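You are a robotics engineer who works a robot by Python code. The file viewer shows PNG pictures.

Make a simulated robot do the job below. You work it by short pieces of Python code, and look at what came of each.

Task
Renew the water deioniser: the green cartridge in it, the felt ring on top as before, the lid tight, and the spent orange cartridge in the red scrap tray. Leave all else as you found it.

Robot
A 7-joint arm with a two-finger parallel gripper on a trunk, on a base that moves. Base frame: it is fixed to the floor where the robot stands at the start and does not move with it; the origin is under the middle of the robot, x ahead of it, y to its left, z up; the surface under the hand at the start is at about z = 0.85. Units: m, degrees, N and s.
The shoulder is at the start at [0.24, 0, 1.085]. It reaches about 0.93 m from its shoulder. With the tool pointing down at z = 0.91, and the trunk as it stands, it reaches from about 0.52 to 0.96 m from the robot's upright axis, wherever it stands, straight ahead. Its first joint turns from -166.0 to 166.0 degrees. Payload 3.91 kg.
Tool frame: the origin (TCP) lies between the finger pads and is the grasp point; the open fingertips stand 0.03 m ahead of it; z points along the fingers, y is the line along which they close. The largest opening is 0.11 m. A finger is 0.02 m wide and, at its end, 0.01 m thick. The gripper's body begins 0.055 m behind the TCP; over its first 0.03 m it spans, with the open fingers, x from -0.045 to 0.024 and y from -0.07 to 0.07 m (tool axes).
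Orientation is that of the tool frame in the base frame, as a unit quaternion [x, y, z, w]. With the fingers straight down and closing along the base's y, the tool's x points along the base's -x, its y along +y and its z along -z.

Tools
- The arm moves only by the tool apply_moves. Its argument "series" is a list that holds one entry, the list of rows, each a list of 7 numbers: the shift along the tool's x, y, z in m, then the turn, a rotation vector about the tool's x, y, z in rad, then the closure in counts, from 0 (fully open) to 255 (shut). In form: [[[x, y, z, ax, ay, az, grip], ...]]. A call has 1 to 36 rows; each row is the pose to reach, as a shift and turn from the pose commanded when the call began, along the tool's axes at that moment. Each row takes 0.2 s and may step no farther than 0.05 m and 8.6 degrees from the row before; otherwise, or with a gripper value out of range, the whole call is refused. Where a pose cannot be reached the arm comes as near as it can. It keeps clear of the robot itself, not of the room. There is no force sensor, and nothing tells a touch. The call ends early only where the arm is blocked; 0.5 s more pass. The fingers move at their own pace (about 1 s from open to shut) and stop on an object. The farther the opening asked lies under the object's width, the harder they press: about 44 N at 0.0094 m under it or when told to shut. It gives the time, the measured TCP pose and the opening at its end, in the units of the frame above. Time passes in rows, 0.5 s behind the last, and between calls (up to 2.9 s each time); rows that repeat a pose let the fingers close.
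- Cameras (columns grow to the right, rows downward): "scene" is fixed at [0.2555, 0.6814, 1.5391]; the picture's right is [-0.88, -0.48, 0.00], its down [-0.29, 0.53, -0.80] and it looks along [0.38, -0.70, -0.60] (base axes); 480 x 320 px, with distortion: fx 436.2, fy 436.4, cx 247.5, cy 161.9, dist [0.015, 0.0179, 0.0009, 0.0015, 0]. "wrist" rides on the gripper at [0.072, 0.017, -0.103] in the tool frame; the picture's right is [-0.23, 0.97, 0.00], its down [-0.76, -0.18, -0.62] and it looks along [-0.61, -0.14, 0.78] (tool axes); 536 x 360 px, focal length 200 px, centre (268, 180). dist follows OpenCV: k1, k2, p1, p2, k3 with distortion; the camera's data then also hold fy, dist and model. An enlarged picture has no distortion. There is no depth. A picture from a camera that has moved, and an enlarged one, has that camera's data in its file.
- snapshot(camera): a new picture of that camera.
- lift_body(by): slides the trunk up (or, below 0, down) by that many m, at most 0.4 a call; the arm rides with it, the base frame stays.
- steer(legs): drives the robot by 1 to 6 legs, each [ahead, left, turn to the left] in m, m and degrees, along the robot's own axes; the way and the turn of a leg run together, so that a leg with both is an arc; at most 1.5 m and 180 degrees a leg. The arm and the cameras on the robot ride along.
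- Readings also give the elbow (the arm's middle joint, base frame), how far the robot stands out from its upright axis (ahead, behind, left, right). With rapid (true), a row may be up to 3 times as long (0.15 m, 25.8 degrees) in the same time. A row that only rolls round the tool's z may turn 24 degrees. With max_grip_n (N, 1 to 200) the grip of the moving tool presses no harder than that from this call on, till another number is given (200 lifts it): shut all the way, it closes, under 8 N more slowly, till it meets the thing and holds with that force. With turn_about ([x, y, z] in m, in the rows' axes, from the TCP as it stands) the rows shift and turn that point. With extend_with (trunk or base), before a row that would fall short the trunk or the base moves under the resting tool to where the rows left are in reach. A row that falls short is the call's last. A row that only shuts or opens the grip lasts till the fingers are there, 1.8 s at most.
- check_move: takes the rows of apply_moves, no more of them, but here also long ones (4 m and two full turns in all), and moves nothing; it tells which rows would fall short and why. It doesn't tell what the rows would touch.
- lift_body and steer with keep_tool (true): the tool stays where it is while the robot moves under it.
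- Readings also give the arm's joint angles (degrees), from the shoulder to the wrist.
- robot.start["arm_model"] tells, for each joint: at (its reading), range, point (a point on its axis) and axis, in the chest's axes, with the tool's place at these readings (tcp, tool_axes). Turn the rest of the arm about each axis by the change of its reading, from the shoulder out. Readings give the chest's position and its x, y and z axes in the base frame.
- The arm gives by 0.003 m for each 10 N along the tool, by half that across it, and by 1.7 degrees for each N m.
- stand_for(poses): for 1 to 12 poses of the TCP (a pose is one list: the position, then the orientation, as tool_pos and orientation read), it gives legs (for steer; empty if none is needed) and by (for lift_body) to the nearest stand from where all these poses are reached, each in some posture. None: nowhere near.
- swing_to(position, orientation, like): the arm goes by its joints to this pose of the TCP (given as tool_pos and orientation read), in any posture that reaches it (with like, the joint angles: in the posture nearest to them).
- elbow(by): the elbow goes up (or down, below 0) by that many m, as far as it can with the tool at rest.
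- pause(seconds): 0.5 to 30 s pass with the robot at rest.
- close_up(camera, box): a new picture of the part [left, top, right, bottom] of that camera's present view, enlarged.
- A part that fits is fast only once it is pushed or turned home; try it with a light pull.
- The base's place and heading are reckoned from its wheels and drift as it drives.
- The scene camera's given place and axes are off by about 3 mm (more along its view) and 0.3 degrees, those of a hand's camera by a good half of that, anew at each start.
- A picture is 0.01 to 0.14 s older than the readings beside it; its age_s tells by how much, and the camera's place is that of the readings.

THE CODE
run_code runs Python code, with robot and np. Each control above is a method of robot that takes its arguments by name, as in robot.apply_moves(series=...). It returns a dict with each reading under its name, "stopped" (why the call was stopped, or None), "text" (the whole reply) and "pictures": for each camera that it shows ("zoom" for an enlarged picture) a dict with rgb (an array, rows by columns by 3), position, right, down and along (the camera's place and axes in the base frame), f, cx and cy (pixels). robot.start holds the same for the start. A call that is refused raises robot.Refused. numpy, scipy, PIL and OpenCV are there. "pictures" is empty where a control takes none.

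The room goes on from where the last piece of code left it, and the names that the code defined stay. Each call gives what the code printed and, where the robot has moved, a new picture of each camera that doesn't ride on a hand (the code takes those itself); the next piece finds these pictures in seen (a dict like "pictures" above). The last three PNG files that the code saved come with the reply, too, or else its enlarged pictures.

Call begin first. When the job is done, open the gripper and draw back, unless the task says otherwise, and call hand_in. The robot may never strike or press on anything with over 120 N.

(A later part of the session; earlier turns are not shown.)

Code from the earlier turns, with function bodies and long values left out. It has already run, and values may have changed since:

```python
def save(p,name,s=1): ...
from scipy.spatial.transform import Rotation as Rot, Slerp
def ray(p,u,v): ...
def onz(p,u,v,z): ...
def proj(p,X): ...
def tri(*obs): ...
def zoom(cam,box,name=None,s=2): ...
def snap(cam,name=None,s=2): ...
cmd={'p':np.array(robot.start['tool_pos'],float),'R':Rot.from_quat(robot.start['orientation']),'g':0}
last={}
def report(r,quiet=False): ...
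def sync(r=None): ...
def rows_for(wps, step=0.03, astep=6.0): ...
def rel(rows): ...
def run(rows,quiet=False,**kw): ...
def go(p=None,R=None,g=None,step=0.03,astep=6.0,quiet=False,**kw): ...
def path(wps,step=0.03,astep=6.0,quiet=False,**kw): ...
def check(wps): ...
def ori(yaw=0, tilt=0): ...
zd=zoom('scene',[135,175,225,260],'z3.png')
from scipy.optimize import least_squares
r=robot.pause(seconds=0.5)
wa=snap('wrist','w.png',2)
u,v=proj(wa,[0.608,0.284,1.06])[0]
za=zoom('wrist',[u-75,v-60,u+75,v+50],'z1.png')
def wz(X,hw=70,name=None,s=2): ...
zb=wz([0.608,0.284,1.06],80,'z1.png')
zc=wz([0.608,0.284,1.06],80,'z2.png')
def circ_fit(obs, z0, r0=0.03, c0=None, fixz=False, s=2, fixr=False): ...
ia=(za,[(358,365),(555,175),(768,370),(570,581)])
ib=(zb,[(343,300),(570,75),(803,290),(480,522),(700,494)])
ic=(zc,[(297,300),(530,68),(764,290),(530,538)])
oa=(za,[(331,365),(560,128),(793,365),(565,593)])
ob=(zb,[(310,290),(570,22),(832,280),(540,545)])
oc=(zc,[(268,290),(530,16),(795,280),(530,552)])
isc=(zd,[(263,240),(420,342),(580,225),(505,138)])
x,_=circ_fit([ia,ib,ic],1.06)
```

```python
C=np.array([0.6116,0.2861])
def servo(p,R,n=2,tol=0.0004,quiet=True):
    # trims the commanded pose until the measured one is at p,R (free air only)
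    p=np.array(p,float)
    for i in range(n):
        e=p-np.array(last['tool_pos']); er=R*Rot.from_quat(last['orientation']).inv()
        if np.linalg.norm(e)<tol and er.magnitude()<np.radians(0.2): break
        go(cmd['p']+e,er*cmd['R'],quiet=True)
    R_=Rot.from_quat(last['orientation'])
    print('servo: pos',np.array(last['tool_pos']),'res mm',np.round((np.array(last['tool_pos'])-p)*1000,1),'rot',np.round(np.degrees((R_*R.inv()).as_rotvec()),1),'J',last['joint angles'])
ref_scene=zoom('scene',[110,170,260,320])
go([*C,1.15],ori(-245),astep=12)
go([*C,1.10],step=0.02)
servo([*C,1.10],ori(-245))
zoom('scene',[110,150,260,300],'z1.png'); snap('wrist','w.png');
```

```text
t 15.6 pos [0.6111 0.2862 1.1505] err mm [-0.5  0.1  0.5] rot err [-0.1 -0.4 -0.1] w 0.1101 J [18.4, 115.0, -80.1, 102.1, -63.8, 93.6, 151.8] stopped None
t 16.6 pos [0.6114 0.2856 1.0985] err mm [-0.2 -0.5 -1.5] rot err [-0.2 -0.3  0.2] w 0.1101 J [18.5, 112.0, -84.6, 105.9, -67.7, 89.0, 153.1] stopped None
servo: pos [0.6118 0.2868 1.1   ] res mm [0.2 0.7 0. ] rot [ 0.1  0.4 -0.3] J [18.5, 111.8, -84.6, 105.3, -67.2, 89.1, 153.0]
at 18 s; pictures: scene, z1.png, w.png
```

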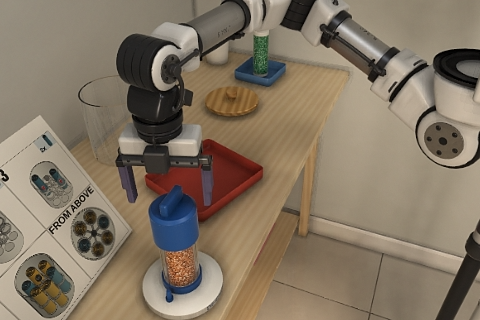

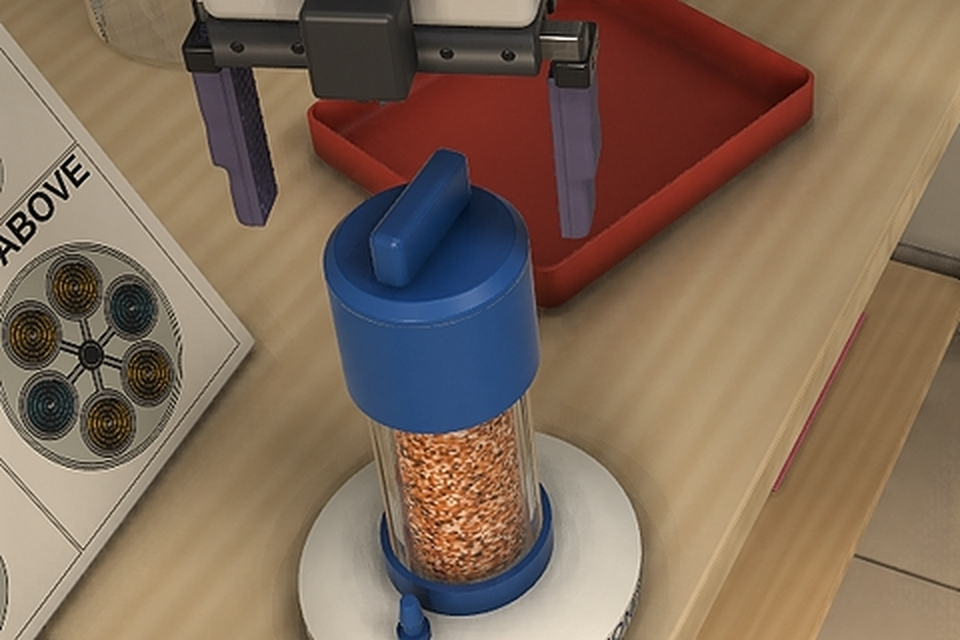

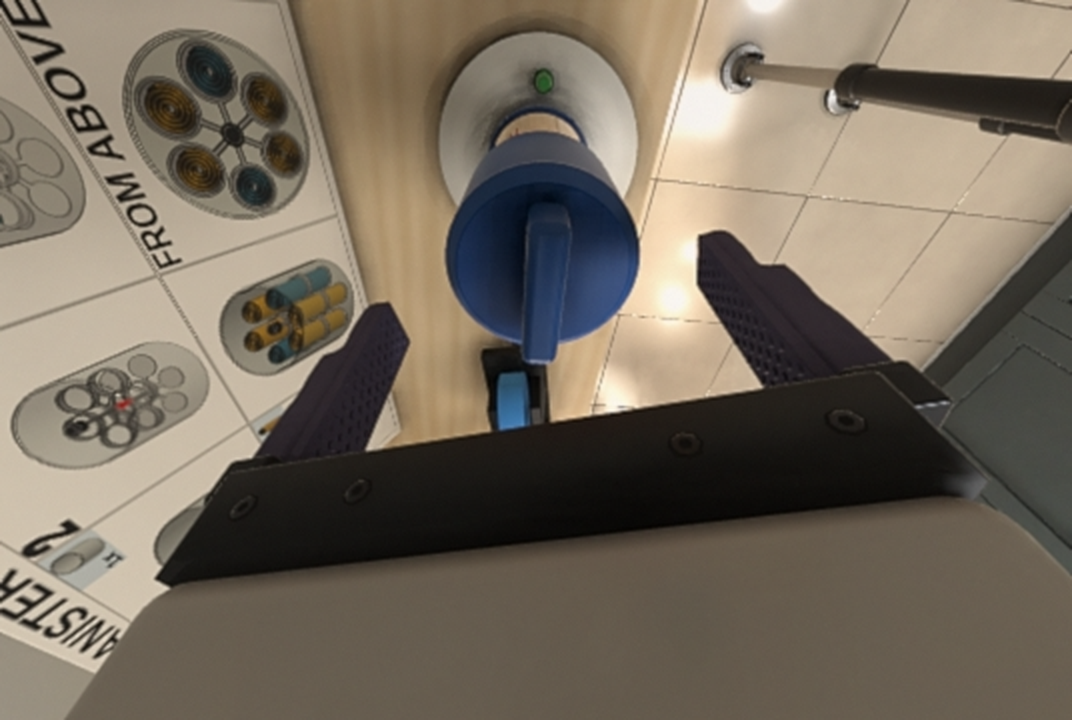

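```python
go([*C,1.043],ori(-245),step=0.015)
def grip(g,n=2,**kw):
    return run([(cmd['p'],cmd['R'],g)]*n,**kw)
grip(255)
def dview(name):
    return zoom('scene',[100,170,270,320],name)
a0=dview('z1.png')
go([*C,1.043],ori(-225),astep=3)
a1=dview('z2.png'); snap('wrist','w.png');
```

```text
t 19.0 pos [0.6107 0.2877 1.0407] err mm [-0.9  1.6 -2.3] rot err [-0.1 -0.4  0.2] w 0.1101 J [17.8, 108.0, -89.7, 108.7, -73.2, 84.7, 155.0] stopped None
t 20.4 pos [0.6104 0.2876 1.0409] err mm [-1.2  1.5 -2.1] rot err [-0.1 -0.4  0.2] w 0.077 J [17.9, 108.0, -89.7, 108.7, -73.2, 84.7, 155.0] stopped None
t 22.2 pos [0.6102 0.2884 1.0427] err mm [-1.4  2.3 -0.3] rot err [-0.  -0.4 -0. ] w 0.077 J [18.0, 106.4, -88.5, 108.9, -74.3, 86.1, 135.7] stopped None
at 22 s; pictures: scene, z1.png, z2.png, w.png
```

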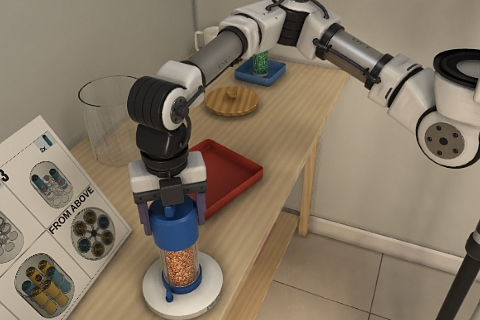

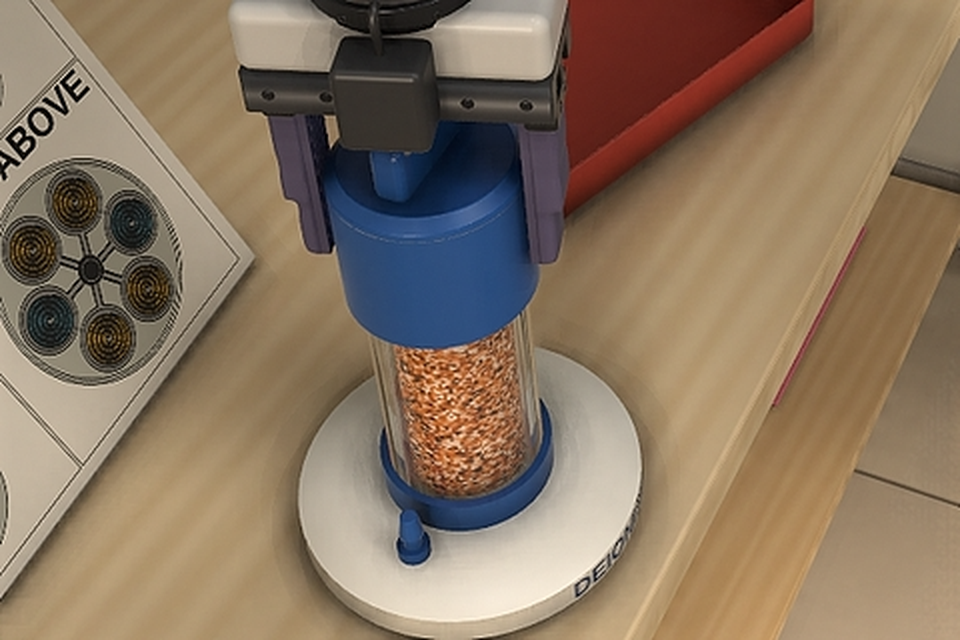

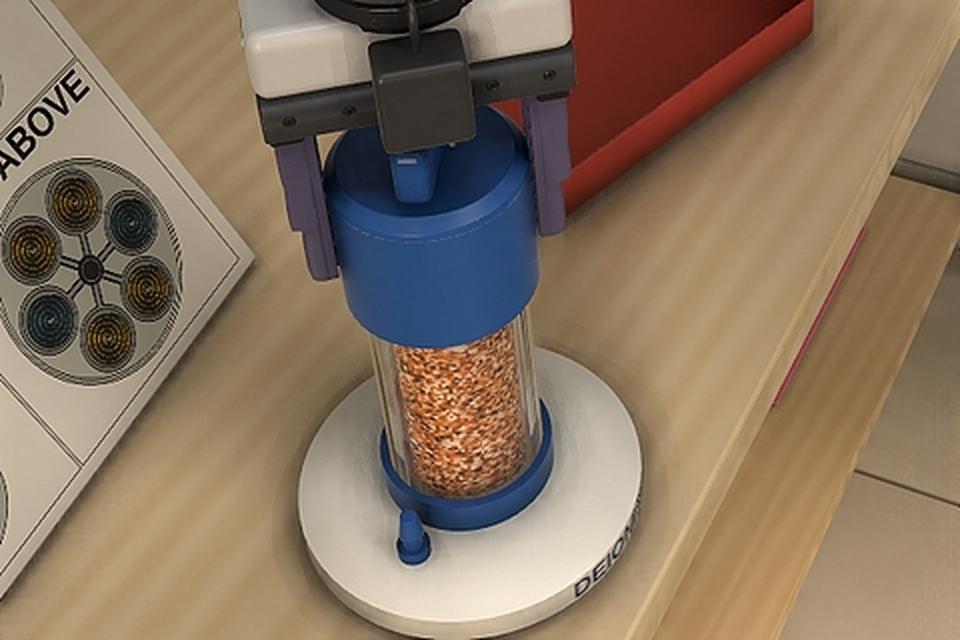

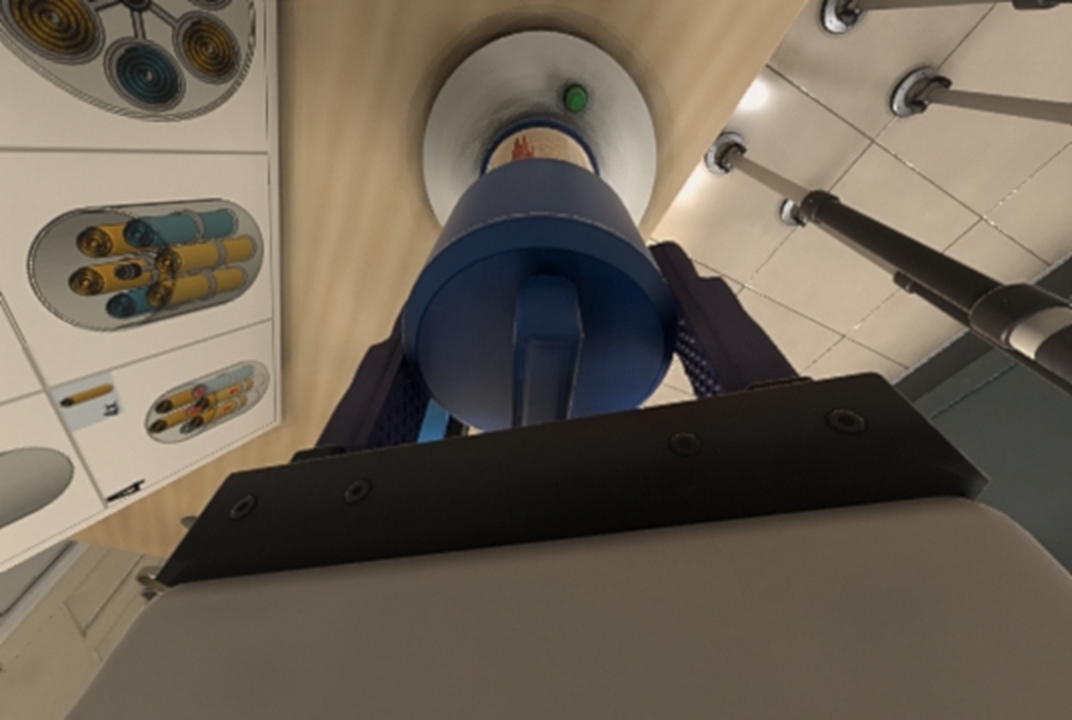

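```python
grip(40)
r=robot.pause(seconds=0.5); report(r)
go([*C,1.044],ori(-245))
servo([*C,1.044],ori(-245),n=3)
print('cmd',cmd['p'])
grip(255)
# lid angle (ccw from tight) = yaw+245+20
log=[]
for yaw in (-215,-185,-155):
    go(cmd['p']+[0,0,0.0005],ori(yaw),astep=5); log.append((yaw,last['tool_pos']))
a2=dview('z2.png')
```

```text
t 23.1 pos [0.6119 0.2862 1.0422] err mm [ 0.3  0.1 -0.8] rot err [ 0.1 -0.4  0.1] w 0.0934 J [18.2, 106.4, -88.4, 108.8, -74.3, 86.2, 135.2] stopped None
t 23.6 pos [0.6117 0.2864 1.0421] err mm [ 0.1  0.3 -0.9] rot err [ 0.1 -0.4  0.2] w 0.0934 J [18.2, 106.3, -88.4, 108.8, -74.3, 86.2, 135.2] stopped None
t 24.9 pos [0.6108 0.2862 1.0437] err mm [-0.8  0.1 -0.3] rot err [-0.2 -0.3  0.2] w 0.0934 J [18.1, 108.6, -89.9, 108.7, -72.6, 84.3, 154.8] stopped None
servo: pos [0.6127 0.2876 1.0428] res mm [ 1.1  1.5 -1.2] rot [-0.4  0.1 -0.1] J [17.8, 108.5, -90.0, 108.2, -72.2, 84.7, 154.5]
cmd [0.612  0.2863 1.044 ]
t 27.6 pos [0.6122 0.2865 1.0435] err mm [ 0.2  0.2 -0.5] rot err [-0.1 -0.4 -0. ] w 0.0774 J [17.8, 108.5, -90.0, 108.2, -72.2, 84.7, 154.5] stopped None
t 29.4 pos [0.6118 0.2862 1.0437] err mm [-0.2 -0.1 -0.8] rot err [-0.4 -0.1 -0.1] w 0.0774 J [17.9, 105.5, -87.7, 108.5, -74.6, 87.6, 125.7] stopped None
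t 30.9 pos [0.6114 0.2858 1.0434] err mm [-0.6 -0.5 -1.6] rot err [-0.4 -0.2  0.1] w 0.0774 J [17.8, 103.4, -86.2, 108.7, -76.3, 89.6, 96.2] stopped None
t 32.4 pos [0.6114 0.2853 1.0436] err mm [-0.6 -1.  -1.9] rot err [-0.1 -0.4  0.2] w 0.0774 J [17.8, 100.6, -84.3, 109.0, -78.5, 92.1, 66.7] stopped None
at 32 s; pictures: scene, z2.png
```

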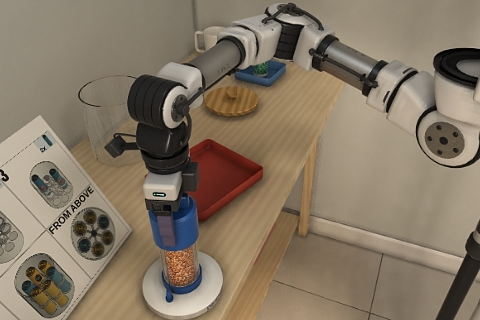

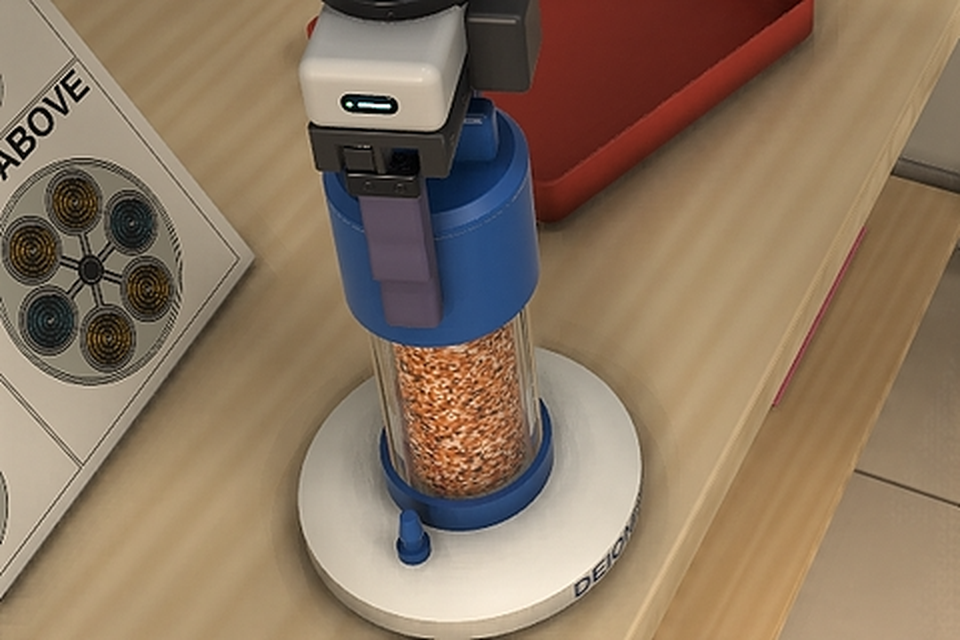

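```python
for yaw in (-125,-95,-65,-35,-5,25,55):
    zt=min(cmd['p'][2]+0.0006,last['tool_pos'][2]+0.003)
    r=go([*cmd['p'][:2],zt],ori(yaw),astep=5); log.append((yaw,last['tool_pos']))
    if r['stopped']: break
a2=dview('z2.png')
```

```text
t 33.9 pos [0.6111 0.2839 1.0441] err mm [-0.9 -2.4 -2. ] rot err [ 0.1 -0.4  0.1] w 0.0774 J [17.8, 99.0, -83.1, 109.1, -79.7, 93.5, 37.1] stopped None
t 35.4 pos [0.6122 0.2846 1.0444] err mm [ 0.2 -1.7 -2.3] rot err [ 0.1 -0.2  0.2] w 0.0774 J [17.7, 97.4, -82.0, 109.1, -80.7, 94.9, 7.0] stopped None
t 36.9 pos [0.6127 0.285  1.0448] err mm [ 0.7 -1.3 -2.5] rot err [ 0.2 -0.1  0.1] w 0.0774 J [17.3, 95.6, -80.6, 108.8, -81.8, 96.8, -22.6] stopped None
t 38.4 pos [0.6126 0.284  1.046 ] err mm [ 0.6 -2.3 -1.8] rot err [ 0.5 -0.   0.1] w 0.0774 J [17.2, 94.4, -79.7, 108.7, -82.5, 97.9, -52.6] stopped None
t 39.9 pos [0.6129 0.2859 1.0455] err mm [ 0.9 -0.4 -2.9] rot err [0.3 0.1 0.3] w 0.0774 J [17.2, 96.0, -80.5, 108.2, -81.1, 96.8, -83.1] stopped None
t 41.4 pos [0.6128 0.2863 1.0457] err mm [ 0.8 -0.  -2.8] rot err [0.3 0.3 0.2] w 0.0774 J [17.0, 94.8, -79.5, 108.2, -81.8, 98.1, -112.9] stopped None
t 43.0 pos [0.6119 0.2854 1.0456] err mm [-0.1 -0.9 -3.1] rot err [0.  0.4 0.3] w 0.0774 J [16.6, 93.7, -78.8, 108.0, -82.5, 99.4, -142.8] stopped None
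at 43 s; pictures: scene, z2.png
```

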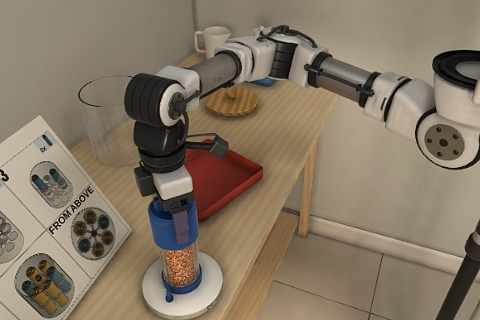

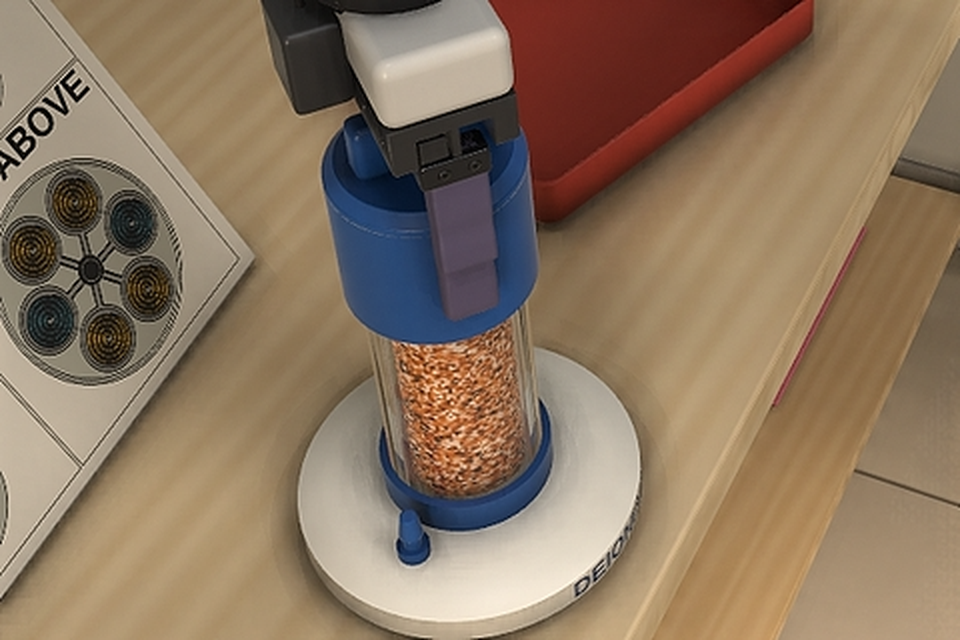

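```python
def yawpath(y0,y1,p=None,g=None,astep=20):
    n=max(1,int(np.ceil(abs(y1-y0)/astep)))
    p=cmd['p'] if p is None else np.array(p,float); g=cmd['g'] if g is None else g
    return [(p,ori(y0+(y1-y0)*i/n),g) for i in range(1,n+1)]
go([*cmd['p'][:2],1.046])
grip(30,4)
run(yawpath(55,-245,astep=15))
go([0.6118,0.2858,1.0462]); r=robot.pause(seconds=0.5); report(r)
a3=dview('z1.png')
grip(255)
base_ang=320
for yaw in (-215,-185,-155,-125):
    zt=min(cmd['p'][2]+0.001,last['tool_pos'][2]+0.003)
    r=go([*cmd['p'][:2],zt],ori(yaw),astep=5); log.append((yaw,last['tool_pos']))
    if r['stopped']: break
a2=dview('z2.png')
```

```text
t 43.3 pos [0.6119 0.2854 1.0456] err mm [-0.1 -0.9 -0.4] rot err [0.  0.4 0.3] w 0.0774 J [16.6, 93.7, -78.8, 108.0, -82.5, 99.4, -142.9] stopped None
t 44.7 pos [0.6115 0.2854 1.0455] err mm [-0.5 -0.9 -0.5] rot err [-0.2 -0.1  0.3] w 0.0975 J [16.6, 94.0, -78.9, 108.4, -82.9, 99.3, -142.6] stopped None
t 47.3 pos [0.6129 0.2867 1.0444] err mm [ 0.9  0.4 -1.6] rot err [-0.1 -0.2  0. ] w 0.0975 J [17.7, 102.3, -85.4, 108.5, -77.1, 90.5, 21.3] stopped None
t 49.6 pos [0.6129 0.2858 1.0463] err mm [ 0.9 -0.5  0.3] rot err [-0.  -0.3 -0.1] w 0.0975 J [18.1, 111.6, -91.9, 108.6, -70.3, 81.8, 153.8] stopped None
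t 50.2 pos [0.6121 0.2864 1.0456] err mm [ 0.3  0.6 -0.6] rot err [-0.2 -0.1  0.2] w 0.0975 J [18.1, 111.5, -91.8, 108.7, -70.3, 81.8, 153.6] stopped None
t 50.7 pos [0.6121 0.2864 1.0458] err mm [ 0.3  0.6 -0.4] rot err [-0.1 -0.2  0.2] w 0.0975 J [18.1, 111.5, -91.8, 108.7, -70.3, 81.8, 153.6] stopped None
t 52.1 pos [0.6117 0.2857 1.0458] err mm [-0.1 -0.1 -0.4] rot err [-0.1 -0.2  0.2] w 0.0763 J [18.1, 111.5, -91.8, 108.6, -70.3, 81.8, 153.5] stopped None
t 53.7 pos [0.6116 0.2855 1.046 ] err mm [-0.2 -0.3 -1.2] rot err [ 0.  -0.4  0.3] w 0.0763 J [18.3, 108.0, -89.2, 108.7, -72.9, 85.0, 124.5] stopped None
t 55.8 pos [0.6115 0.2854 1.0463] err mm [-0.3 -0.4 -1.9] rot err [-0.  -0.2  0.2] w 0.0763 J [18.3, 105.6, -87.4, 108.8, -74.7, 87.3, 95.3] stopped None
t 57.5 pos [0.612  0.2845 1.0476] err mm [ 0.2 -1.3 -1.6] rot err [ 0.1 -0.1  0.2] w 0.0763 J [18.2, 103.3, -85.7, 108.7, -76.2, 89.5, 65.7] stopped None
t 59.0 pos [0.6123 0.2843 1.0478] err mm [ 0.5 -1.5 -2.4] rot err [ 0.2 -0.   0.2] w 0.0763 J [18.0, 100.5, -83.7, 108.6, -78.0, 92.3, 36.3] stopped None
at 59 s; pictures: scene, z1.png, z2.png
```

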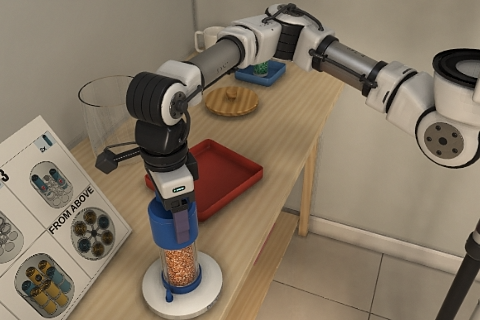

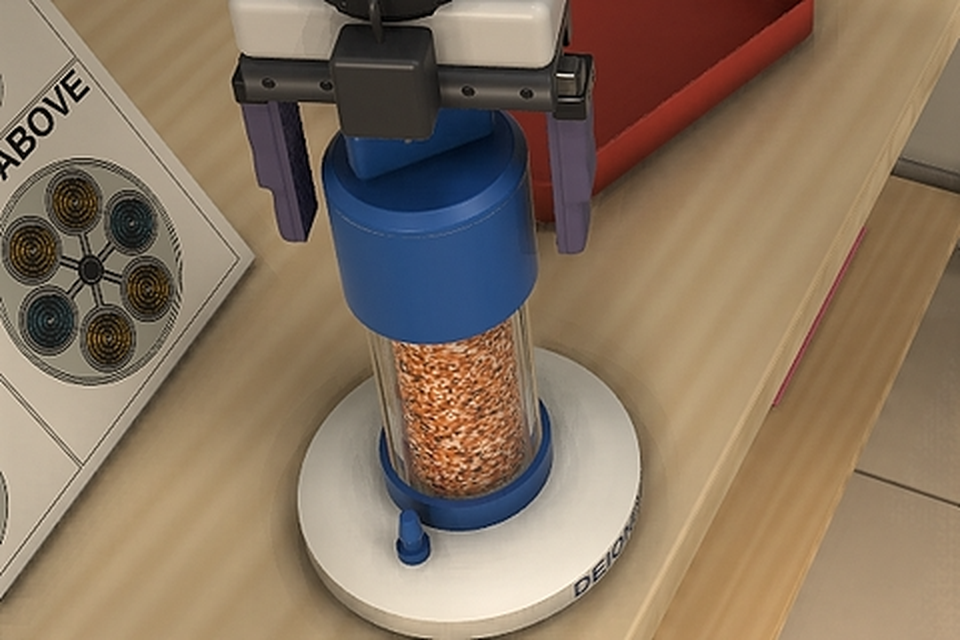

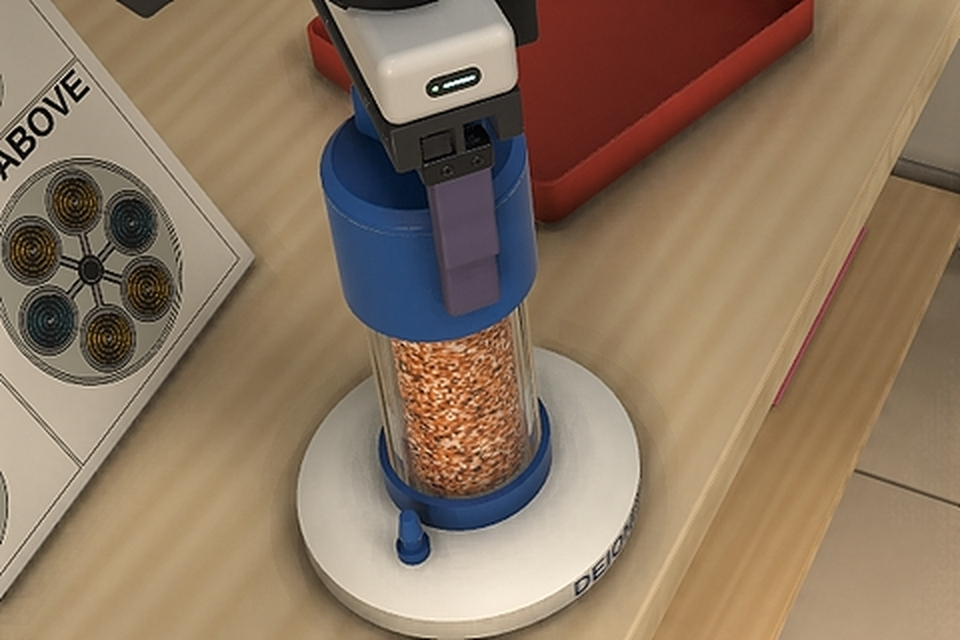

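```python
for yaw in (-95,-65,-35,-5):
    zt=min(cmd['p'][2]+0.0015,last['tool_pos'][2]+0.0035)
    r=go([*cmd['p'][:2],zt],ori(yaw),astep=5); log.append((yaw,last['tool_pos']))
    if r['stopped']: break
a2=dview('z2.png')
```

```text
t 60.6 pos [0.6138 0.2853 1.0482] err mm [ 2.  -0.5 -3.1] rot err [0.1 0.1 0.2] w 0.0763 J [17.6, 98.8, -82.4, 108.2, -79.2, 94.2, 6.4] stopped None
t 62.2 pos [0.614  0.285  1.0484] err mm [ 2.2 -0.8 -3.3] rot err [ 0.1  0.2 -0.1] w 0.0763 J [17.4, 97.3, -81.3, 108.2, -80.3, 95.8, -23.0] stopped None
t 63.8 pos [0.6129 0.287  1.0485] err mm [ 1.1  1.2 -3.4] rot err [0.1 0.1 0.1] w 0.0763 J [16.9, 96.0, -80.3, 108.1, -81.3, 97.2, -52.8] stopped None
t 65.4 pos [0.6126 0.287  1.0489] err mm [ 0.8  1.2 -3.1] rot err [0.  0.1 0.3] w 0.0763 J [16.8, 94.8, -80.0, 108.4, -82.3, 97.8, -82.7] stopped None
at 65 s; pictures: scene, z2.png
```

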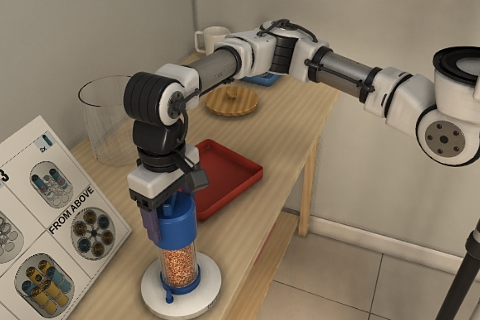

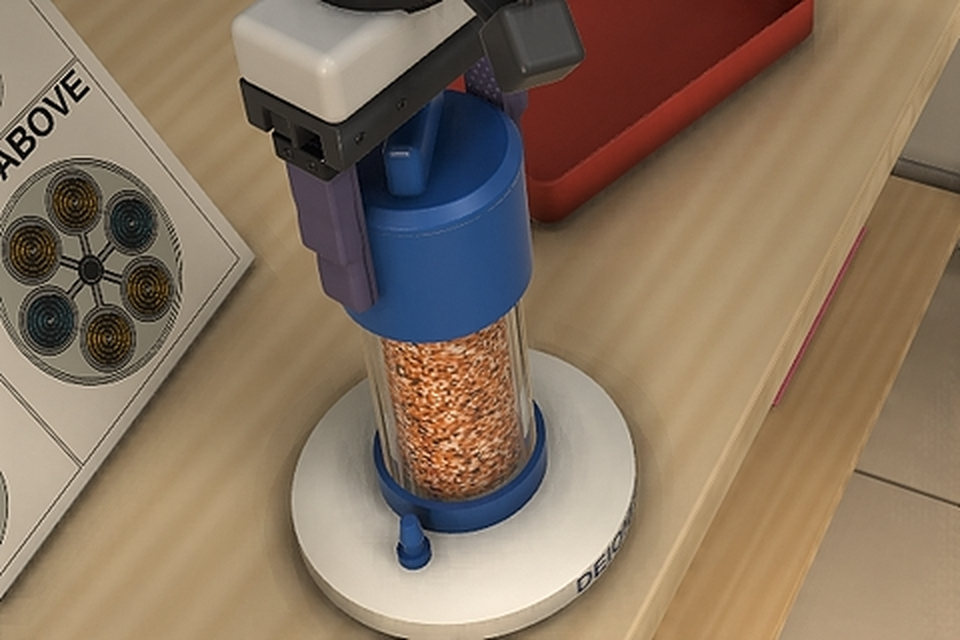

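```python
go([0.6128,0.2868,1.0500])
for yaw in (25,55):
    r=go(cmd['p']+[0,0,0.0003],ori(yaw),astep=5); log.append((yaw,last['tool_pos']))
a2=dview('z1.png')
go(cmd['p']+[0,0,0.005],step=0.002)
a3=dview('z2.png')
```

```text
t 66.0 pos [0.615  0.2873 1.0472] err mm [ 2.2  0.5 -2.8] rot err [0.  0.2 0.3] w 0.0763 J [16.6, 94.8, -80.1, 108.0, -82.2, 97.9, -83.0] stopped None
t 67.6 pos [0.615  0.2875 1.0474] err mm [ 2.2  0.7 -2.9] rot err [-0.1  0.1  0.2] w 0.0763 J [16.4, 93.9, -79.4, 108.0, -82.9, 99.0, -112.6] stopped None
t 69.2 pos [0.6148 0.2877 1.0477] err mm [ 2.   0.9 -2.9] rot err [-0.2 -0.1  0.4] w 0.0763 J [16.6, 95.4, -80.4, 108.0, -81.9, 97.6, -142.9] stopped None
t 69.9 pos [0.6134 0.2878 1.0487] err mm [ 0.6  1.  -6.9] rot err [-0.2 -0.1  0.4] w 0.0763 J [16.7, 95.5, -80.3, 108.2, -81.9, 97.6, -142.9] stopped None
at 70 s; pictures: scene, z1.png, z2.png
```

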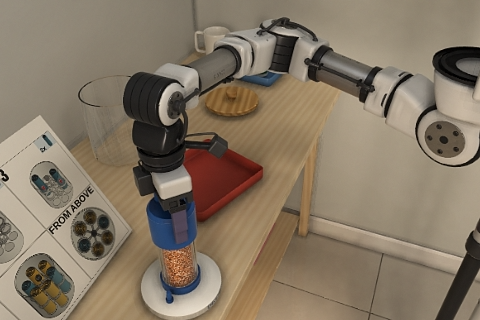

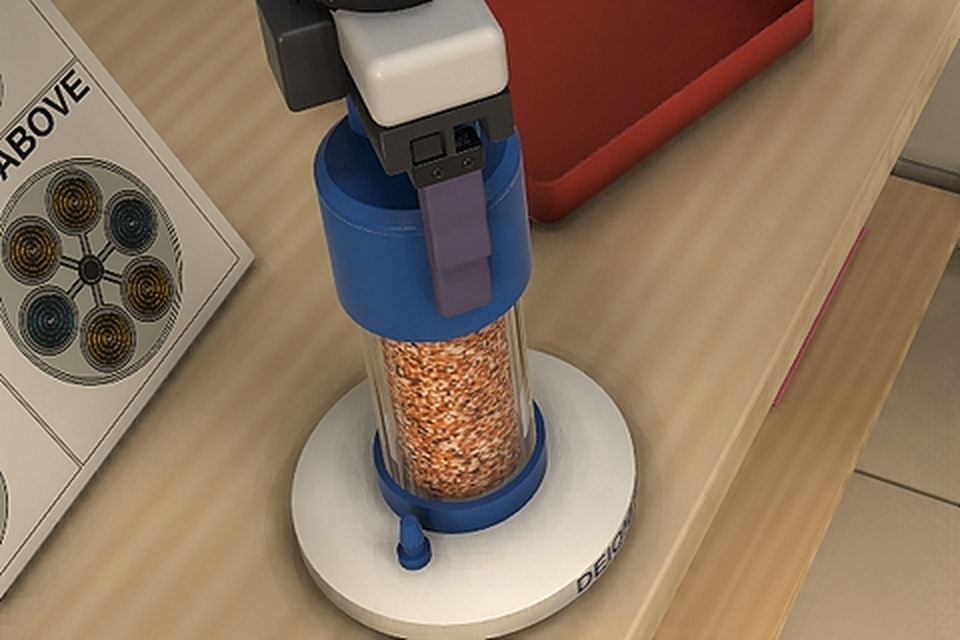

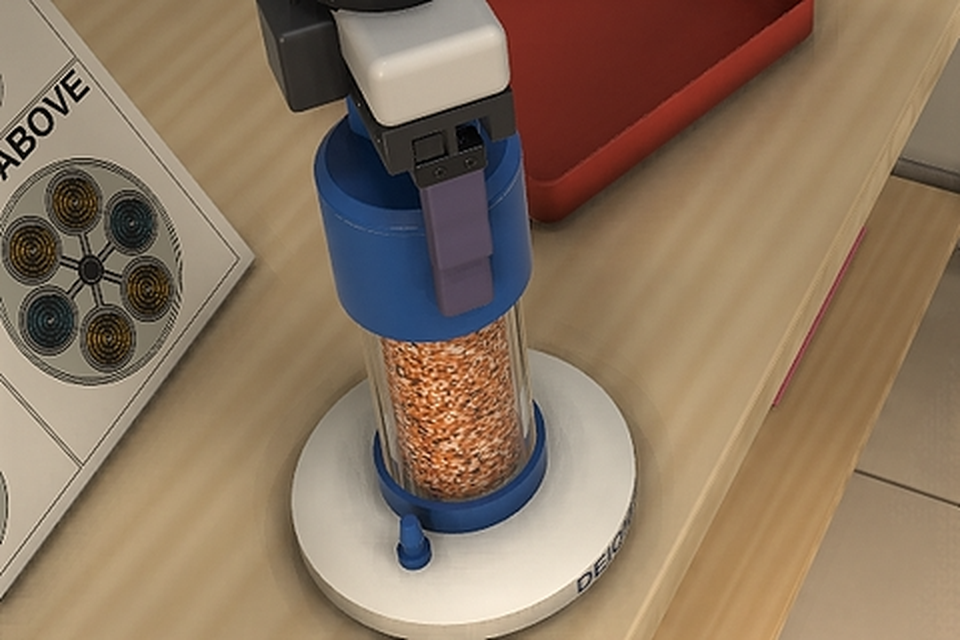

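```python
go([0.614,0.2875,1.048])
grip(20,4)
d=onz(a3,463.5/2,490/2,0.872)-onz(a0,471/2,487.5/2,0.872); print('shift',d)
go([0.614,0.2875,1.15])
go(None,ori(0),astep=15)
zq1=wz([0.614,0.288,1.06],80,'z1.png')
run(yawpath(0,-180,astep=18))
zq2=wz([0.614,0.288,1.06],80,'z2.png')
```

```text
t 70.4 pos [0.6136 0.288  1.0486] err mm [-0.4  0.5  0.6] rot err [-0.3 -0.   0.3] w 0.0763 J [16.5, 95.4, -80.5, 107.9, -82.0, 97.5, -143.0] stopped None
t 72.4 pos [0.6134 0.2879 1.0485] err mm [-0.6  0.4  0.5] rot err [ 0.  -0.5  0.4] w 0.1014 J [16.7, 95.4, -80.5, 108.3, -82.3, 97.3, -142.8] stopped None
shift [0.0021 0.0026 0.    ]
t 73.8 pos [0.6124 0.2879 1.1506] err mm [-1.6  0.4  0.6] rot err [ 0.  -0.5  0.4] w 0.1014 J [16.1, 106.4, -73.8, 101.7, -70.8, 101.8, -145.4] stopped None
t 75.0 pos [0.6144 0.2884 1.1505] err mm [0.4 0.9 0.5] rot err [-0.2 -0.3 -0.1] w 0.1014 J [17.5, 113.0, -79.0, 101.2, -65.6, 95.7, -92.7] stopped None
t 77.4 pos [0.6136 0.2888 1.1491] err mm [-0.4  1.3 -0.9] rot err [-0.  -0.5 -0.1] w 0.1014 J [17.4, 111.7, -78.2, 101.7, -66.6, 96.5, 70.0] stopped None
t 78.0 pos [0.6133 0.2881 1.1513] err mm [-0.7  0.6  1.3] rot err [-0.2 -0.5  0.1] w 0.1014 J [17.7, 113.4, -79.3, 101.6, -65.2, 95.1, 87.0] stopped None
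at 78 s; pictures: scene, z1.png, z2.png
```

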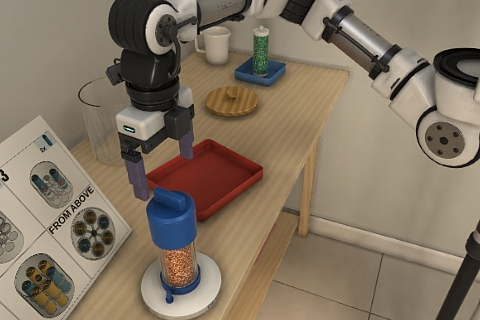

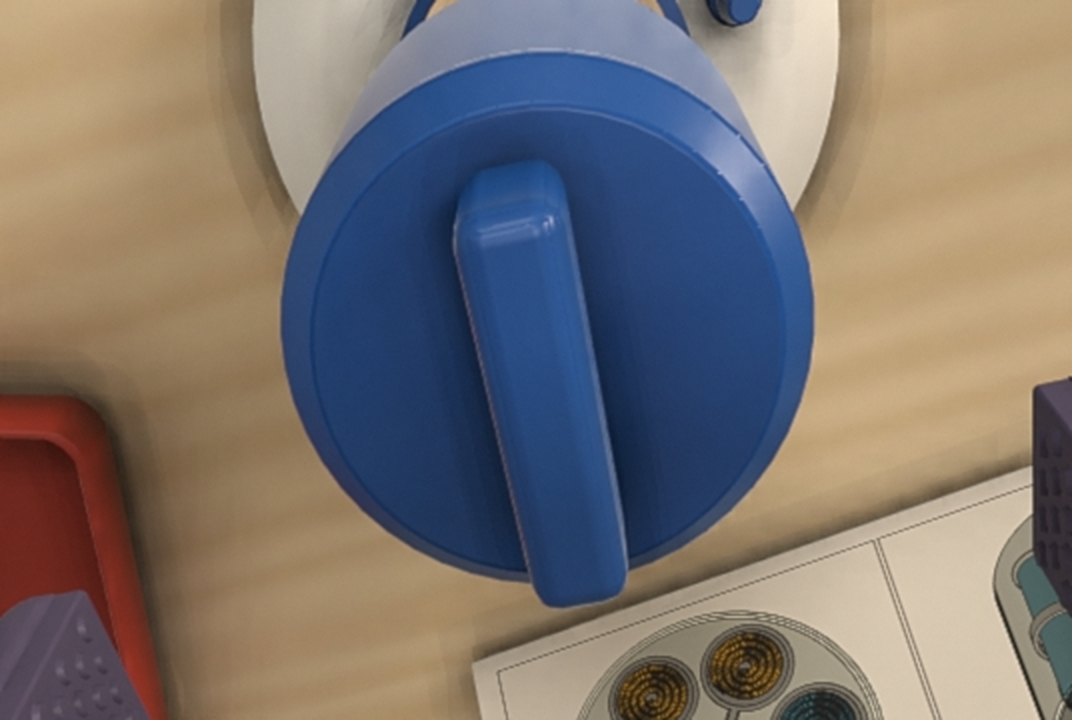

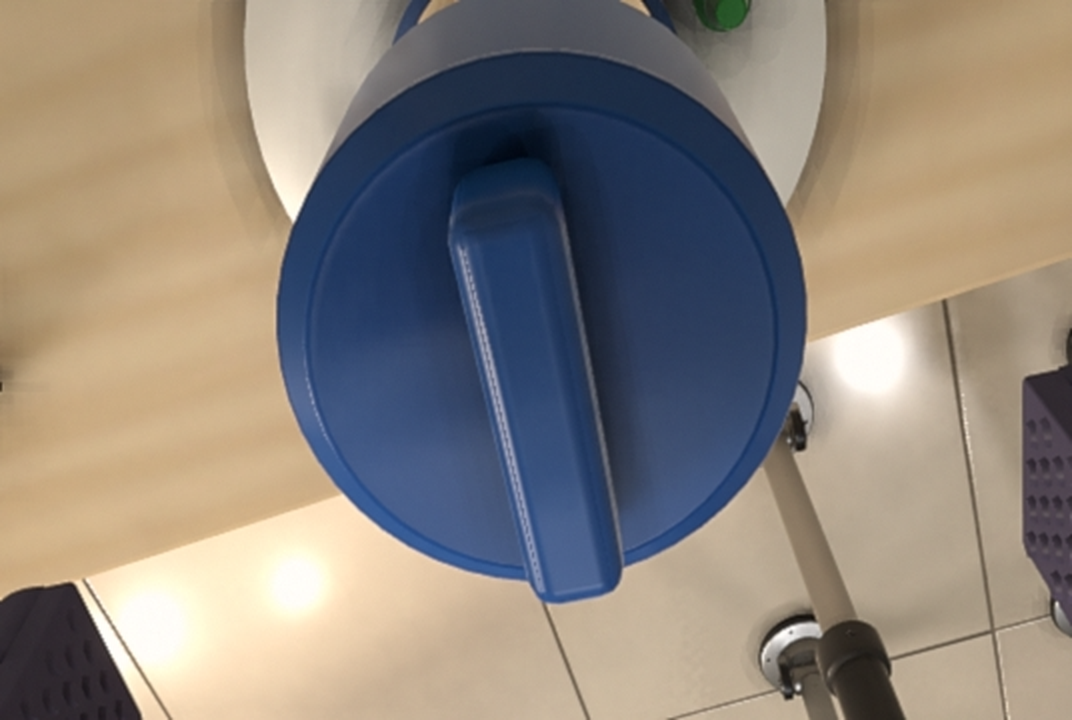

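```python
i1=(zq1,[(312,330),(545,105),(784,330),(400,525),(690,520)])
i2=(zq2,[(307,330),(545,104),(776,320),(400,525),(680,520)])
print(circ_fit([i1,i2],1.06))
for o in (i1,i2): print(circ_fit([o],1.0605,fixz=True))
C=circ_fit([i1,i2],1.06)[0][:2]
go([*C,1.15],ori(-245),astep=15)
go([*C,1.048],step=0.02)
go([*C,1.048],ori(-240));go([*C,1.048],ori(-245))
grip(255)
```

```text
(array([0.6143, 0.2884, 1.061 , 0.0346]), 0.81)
(array([0.6147, 0.2893, 1.0605, 0.0347]), 0.31)
(array([0.6139, 0.2874, 1.0606, 0.0347]), 0.21)
t 79.5 pos [0.6145 0.2889 1.1504] err mm [0.2 0.5 0.4] rot err [-0.3 -0.2  0.3] w 0.1014 J [17.7, 114.2, -80.0, 101.3, -64.5, 94.5, 151.5] stopped None
t 81.2 pos [0.6149 0.291  1.0475] err mm [ 0.6  2.6 -0.5] rot err [-0.1 -0.2  0.5] w 0.1014 J [17.5, 107.5, -88.8, 107.5, -73.1, 86.1, 154.3] stopped None
t 81.7 pos [0.615  0.2909 1.0476] err mm [ 0.7  2.5 -0.4] rot err [-0.2 -0.1 -0. ] w 0.1014 J [17.5, 107.1, -88.4, 107.6, -73.4, 86.5, 149.6] stopped None
t 82.2 pos [0.6149 0.291  1.0477] err mm [ 0.6  2.6 -0.3] rot err [-0.1 -0.1  0.5] w 0.1014 J [17.5, 107.7, -88.8, 107.6, -73.0, 86.0, 154.2] stopped None
t 83.3 pos [0.6125 0.2892 1.0477] err mm [-1.8  0.8 -0.3] rot err [-0.1  0.1  0.5] w 0.0769 J [17.5, 107.6, -88.8, 107.7, -72.9, 86.0, 154.3] stopped None
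at 83 s; pictures: scene
```

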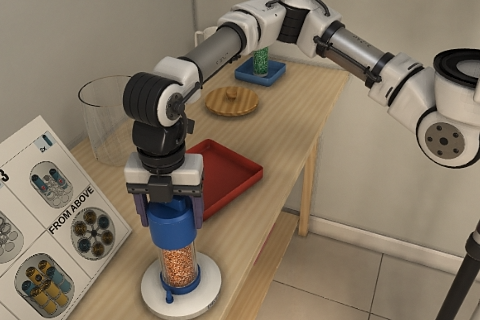

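```python
zc0=1.048
free=False
for yaw in (-185,-125,-65,-5):
    zc0+=0.0005
    r=go([*C,zc0],ori(yaw),astep=5)
    if r['stopped']: break
    zb_=last['tool_pos'][2]
    go([*C,zc0+0.005],step=0.003)
    if last['tool_pos'][2]-zb_>0.003: free=True; print('FREE at',yaw); break
    go([*C,zc0],quiet=True)
a3=dview('z2.png')
```

```text
t 86.1 pos [0.612  0.2875 1.0484] err mm [-2.3 -0.9 -0.1] rot err [-0.  -0.2  0.2] w 0.0773 J [17.5, 102.6, -85.2, 108.0, -76.7, 90.6, 95.9] stopped None
t 86.6 pos [0.6125 0.2876 1.0486] err mm [-1.8 -0.8 -4.9] rot err [-0.1 -0.1  0.3] w 0.0769 J [17.6, 102.7, -85.1, 108.0, -76.5, 90.7, 95.7] stopped None
t 89.8 pos [0.6143 0.2867 1.0497] err mm [-0.  -1.7  0.7] rot err [ 0.2 -0.2  0.2] w 0.0769 J [17.2, 98.5, -82.3, 108.1, -79.6, 94.5, 36.8] stopped None
t 90.4 pos [0.6143 0.2883 1.0493] err mm [-0.  -0.1 -4.7] rot err [-0.2  0.2  0.2] w 0.0769 J [17.1, 98.6, -82.3, 107.8, -79.4, 94.8, 36.6] stopped None
t 94.0 pos [0.6147 0.2867 1.0495] err mm [ 0.4 -1.7  0. ] rot err [ 0.   0.  -0.1] w 0.0769 J [16.7, 95.2, -79.9, 107.8, -81.8, 97.8, -22.9] stopped None
t 94.5 pos [0.6149 0.2871 1.0496] err mm [ 0.6 -1.3 -4.9] rot err [0. 0. 0.] w 0.0769 J [16.8, 95.3, -79.9, 107.8, -81.7, 97.9, -23.0] stopped None
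t 97.9 pos [0.6151 0.2874 1.0501] err mm [ 0.8 -1.   0.1] rot err [0.  0.  0.1] w 0.0769 J [16.6, 95.3, -79.8, 107.6, -81.7, 98.1, -83.0] stopped None
t 98.5 pos [0.6151 0.2874 1.0501] err mm [ 0.8 -1.  -4.9] rot err [0.  0.  0.2] w 0.0769 J [16.6, 95.4, -79.8, 107.7, -81.7, 98.1, -83.0] stopped None
at 99 s; pictures: scene, z2.png
```

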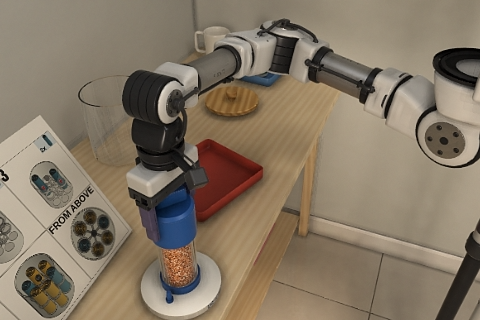

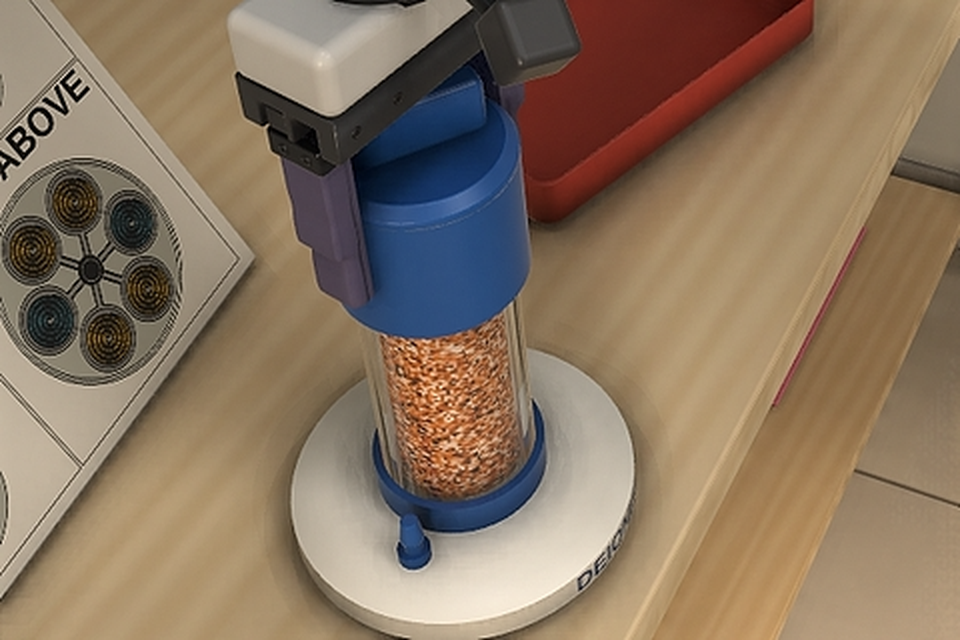

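```python
lid_ang=860; yaw_now=-5
def unscrew(yaws):
    global zc0,lid_ang,yaw_now,free
    for yaw in yaws:
        zc0+=0.003*(yaw-yaw_now)/360; lid_ang+=yaw-yaw_now; yaw_now=yaw
        r=go([*C,zc0],ori(yaw),astep=6,quiet=True)
        if r['stopped']: return
        zb_=last['tool_pos'][2]
        go([*C,zc0+0.005],step=0.003,quiet=True)
        print(lid_ang,'z',zb_,'->',last['tool_pos'],last['joint angles'][6])
        if last['tool_pos'][2]-zb_>0.0025: free=True; print('FREE at',yaw); return
        go([*C,zc0],quiet=True)
def rewind(y1):
    global yaw_now
    grip(20,4,quiet=True); run(yawpath(yaw_now,y1,astep=18),quiet=True); yaw_now=y1
    grip(255)
go([*C,zc0],quiet=True)
unscrew([55])
if not free:
    rewind(-245); unscrew([-185,-125,-65,-5,55])
a3=dview('z2.png')
```

```text
920 z 1.0516 -> [0.6142, 0.2881, 1.0516] -143.2
t 109.4 pos [0.6147 0.2881 1.0508] err mm [ 0.4 -0.3  0.3] rot err [-0.3 -0.2  0.1] w 0.0773 J [17.6, 111.7, -91.6, 107.7, -69.8, 82.3, 153.3] stopped None
980 z 1.0519 -> [0.6136, 0.2885, 1.0521] 94.9
1040 z 1.0519 -> [0.6132, 0.2874, 1.0521] 36.0
1100 z 1.0527 -> [0.6151, 0.2886, 1.0567] -23.7
FREE at -65
at 119 s; pictures: scene, z2.png
```

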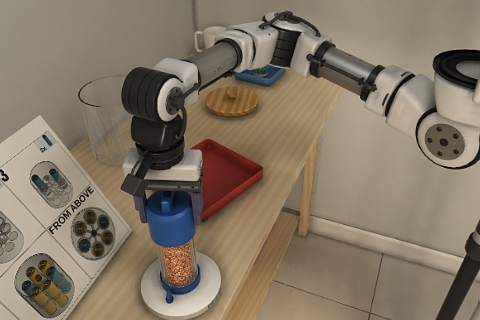

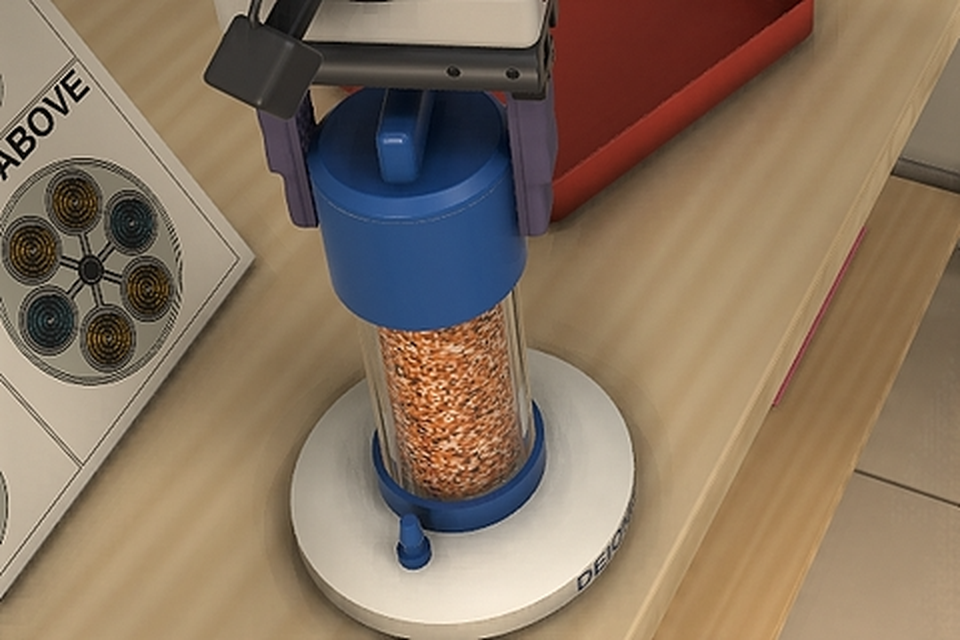

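```python
z_free=zc0; print(z_free)
go([*C,1.075],step=0.005)
dview('z1.png')
go([*C,1.15],step=0.008)
a4=zoom('scene',[110,150,240,280],'z2.png')
```

```text
1.0519999999999996
t 120.4 pos [0.6147 0.2894 1.0747] err mm [ 0.4  1.  -0.3] rot err [ 0.1 -0.3  0.3] w 0.0773 J [16.4, 98.5, -78.9, 106.7, -78.9, 98.1, -23.5] stopped None
t 122.7 pos [0.6151 0.2885 1.1505] err mm [0.8 0.1 0.5] rot err [-0.  -0.3  0.3] w 0.0773 J [16.1, 107.1, -74.6, 101.5, -70.1, 100.9, -25.8] stopped None
at 123 s; pictures: scene, z1.png, z2.png
```

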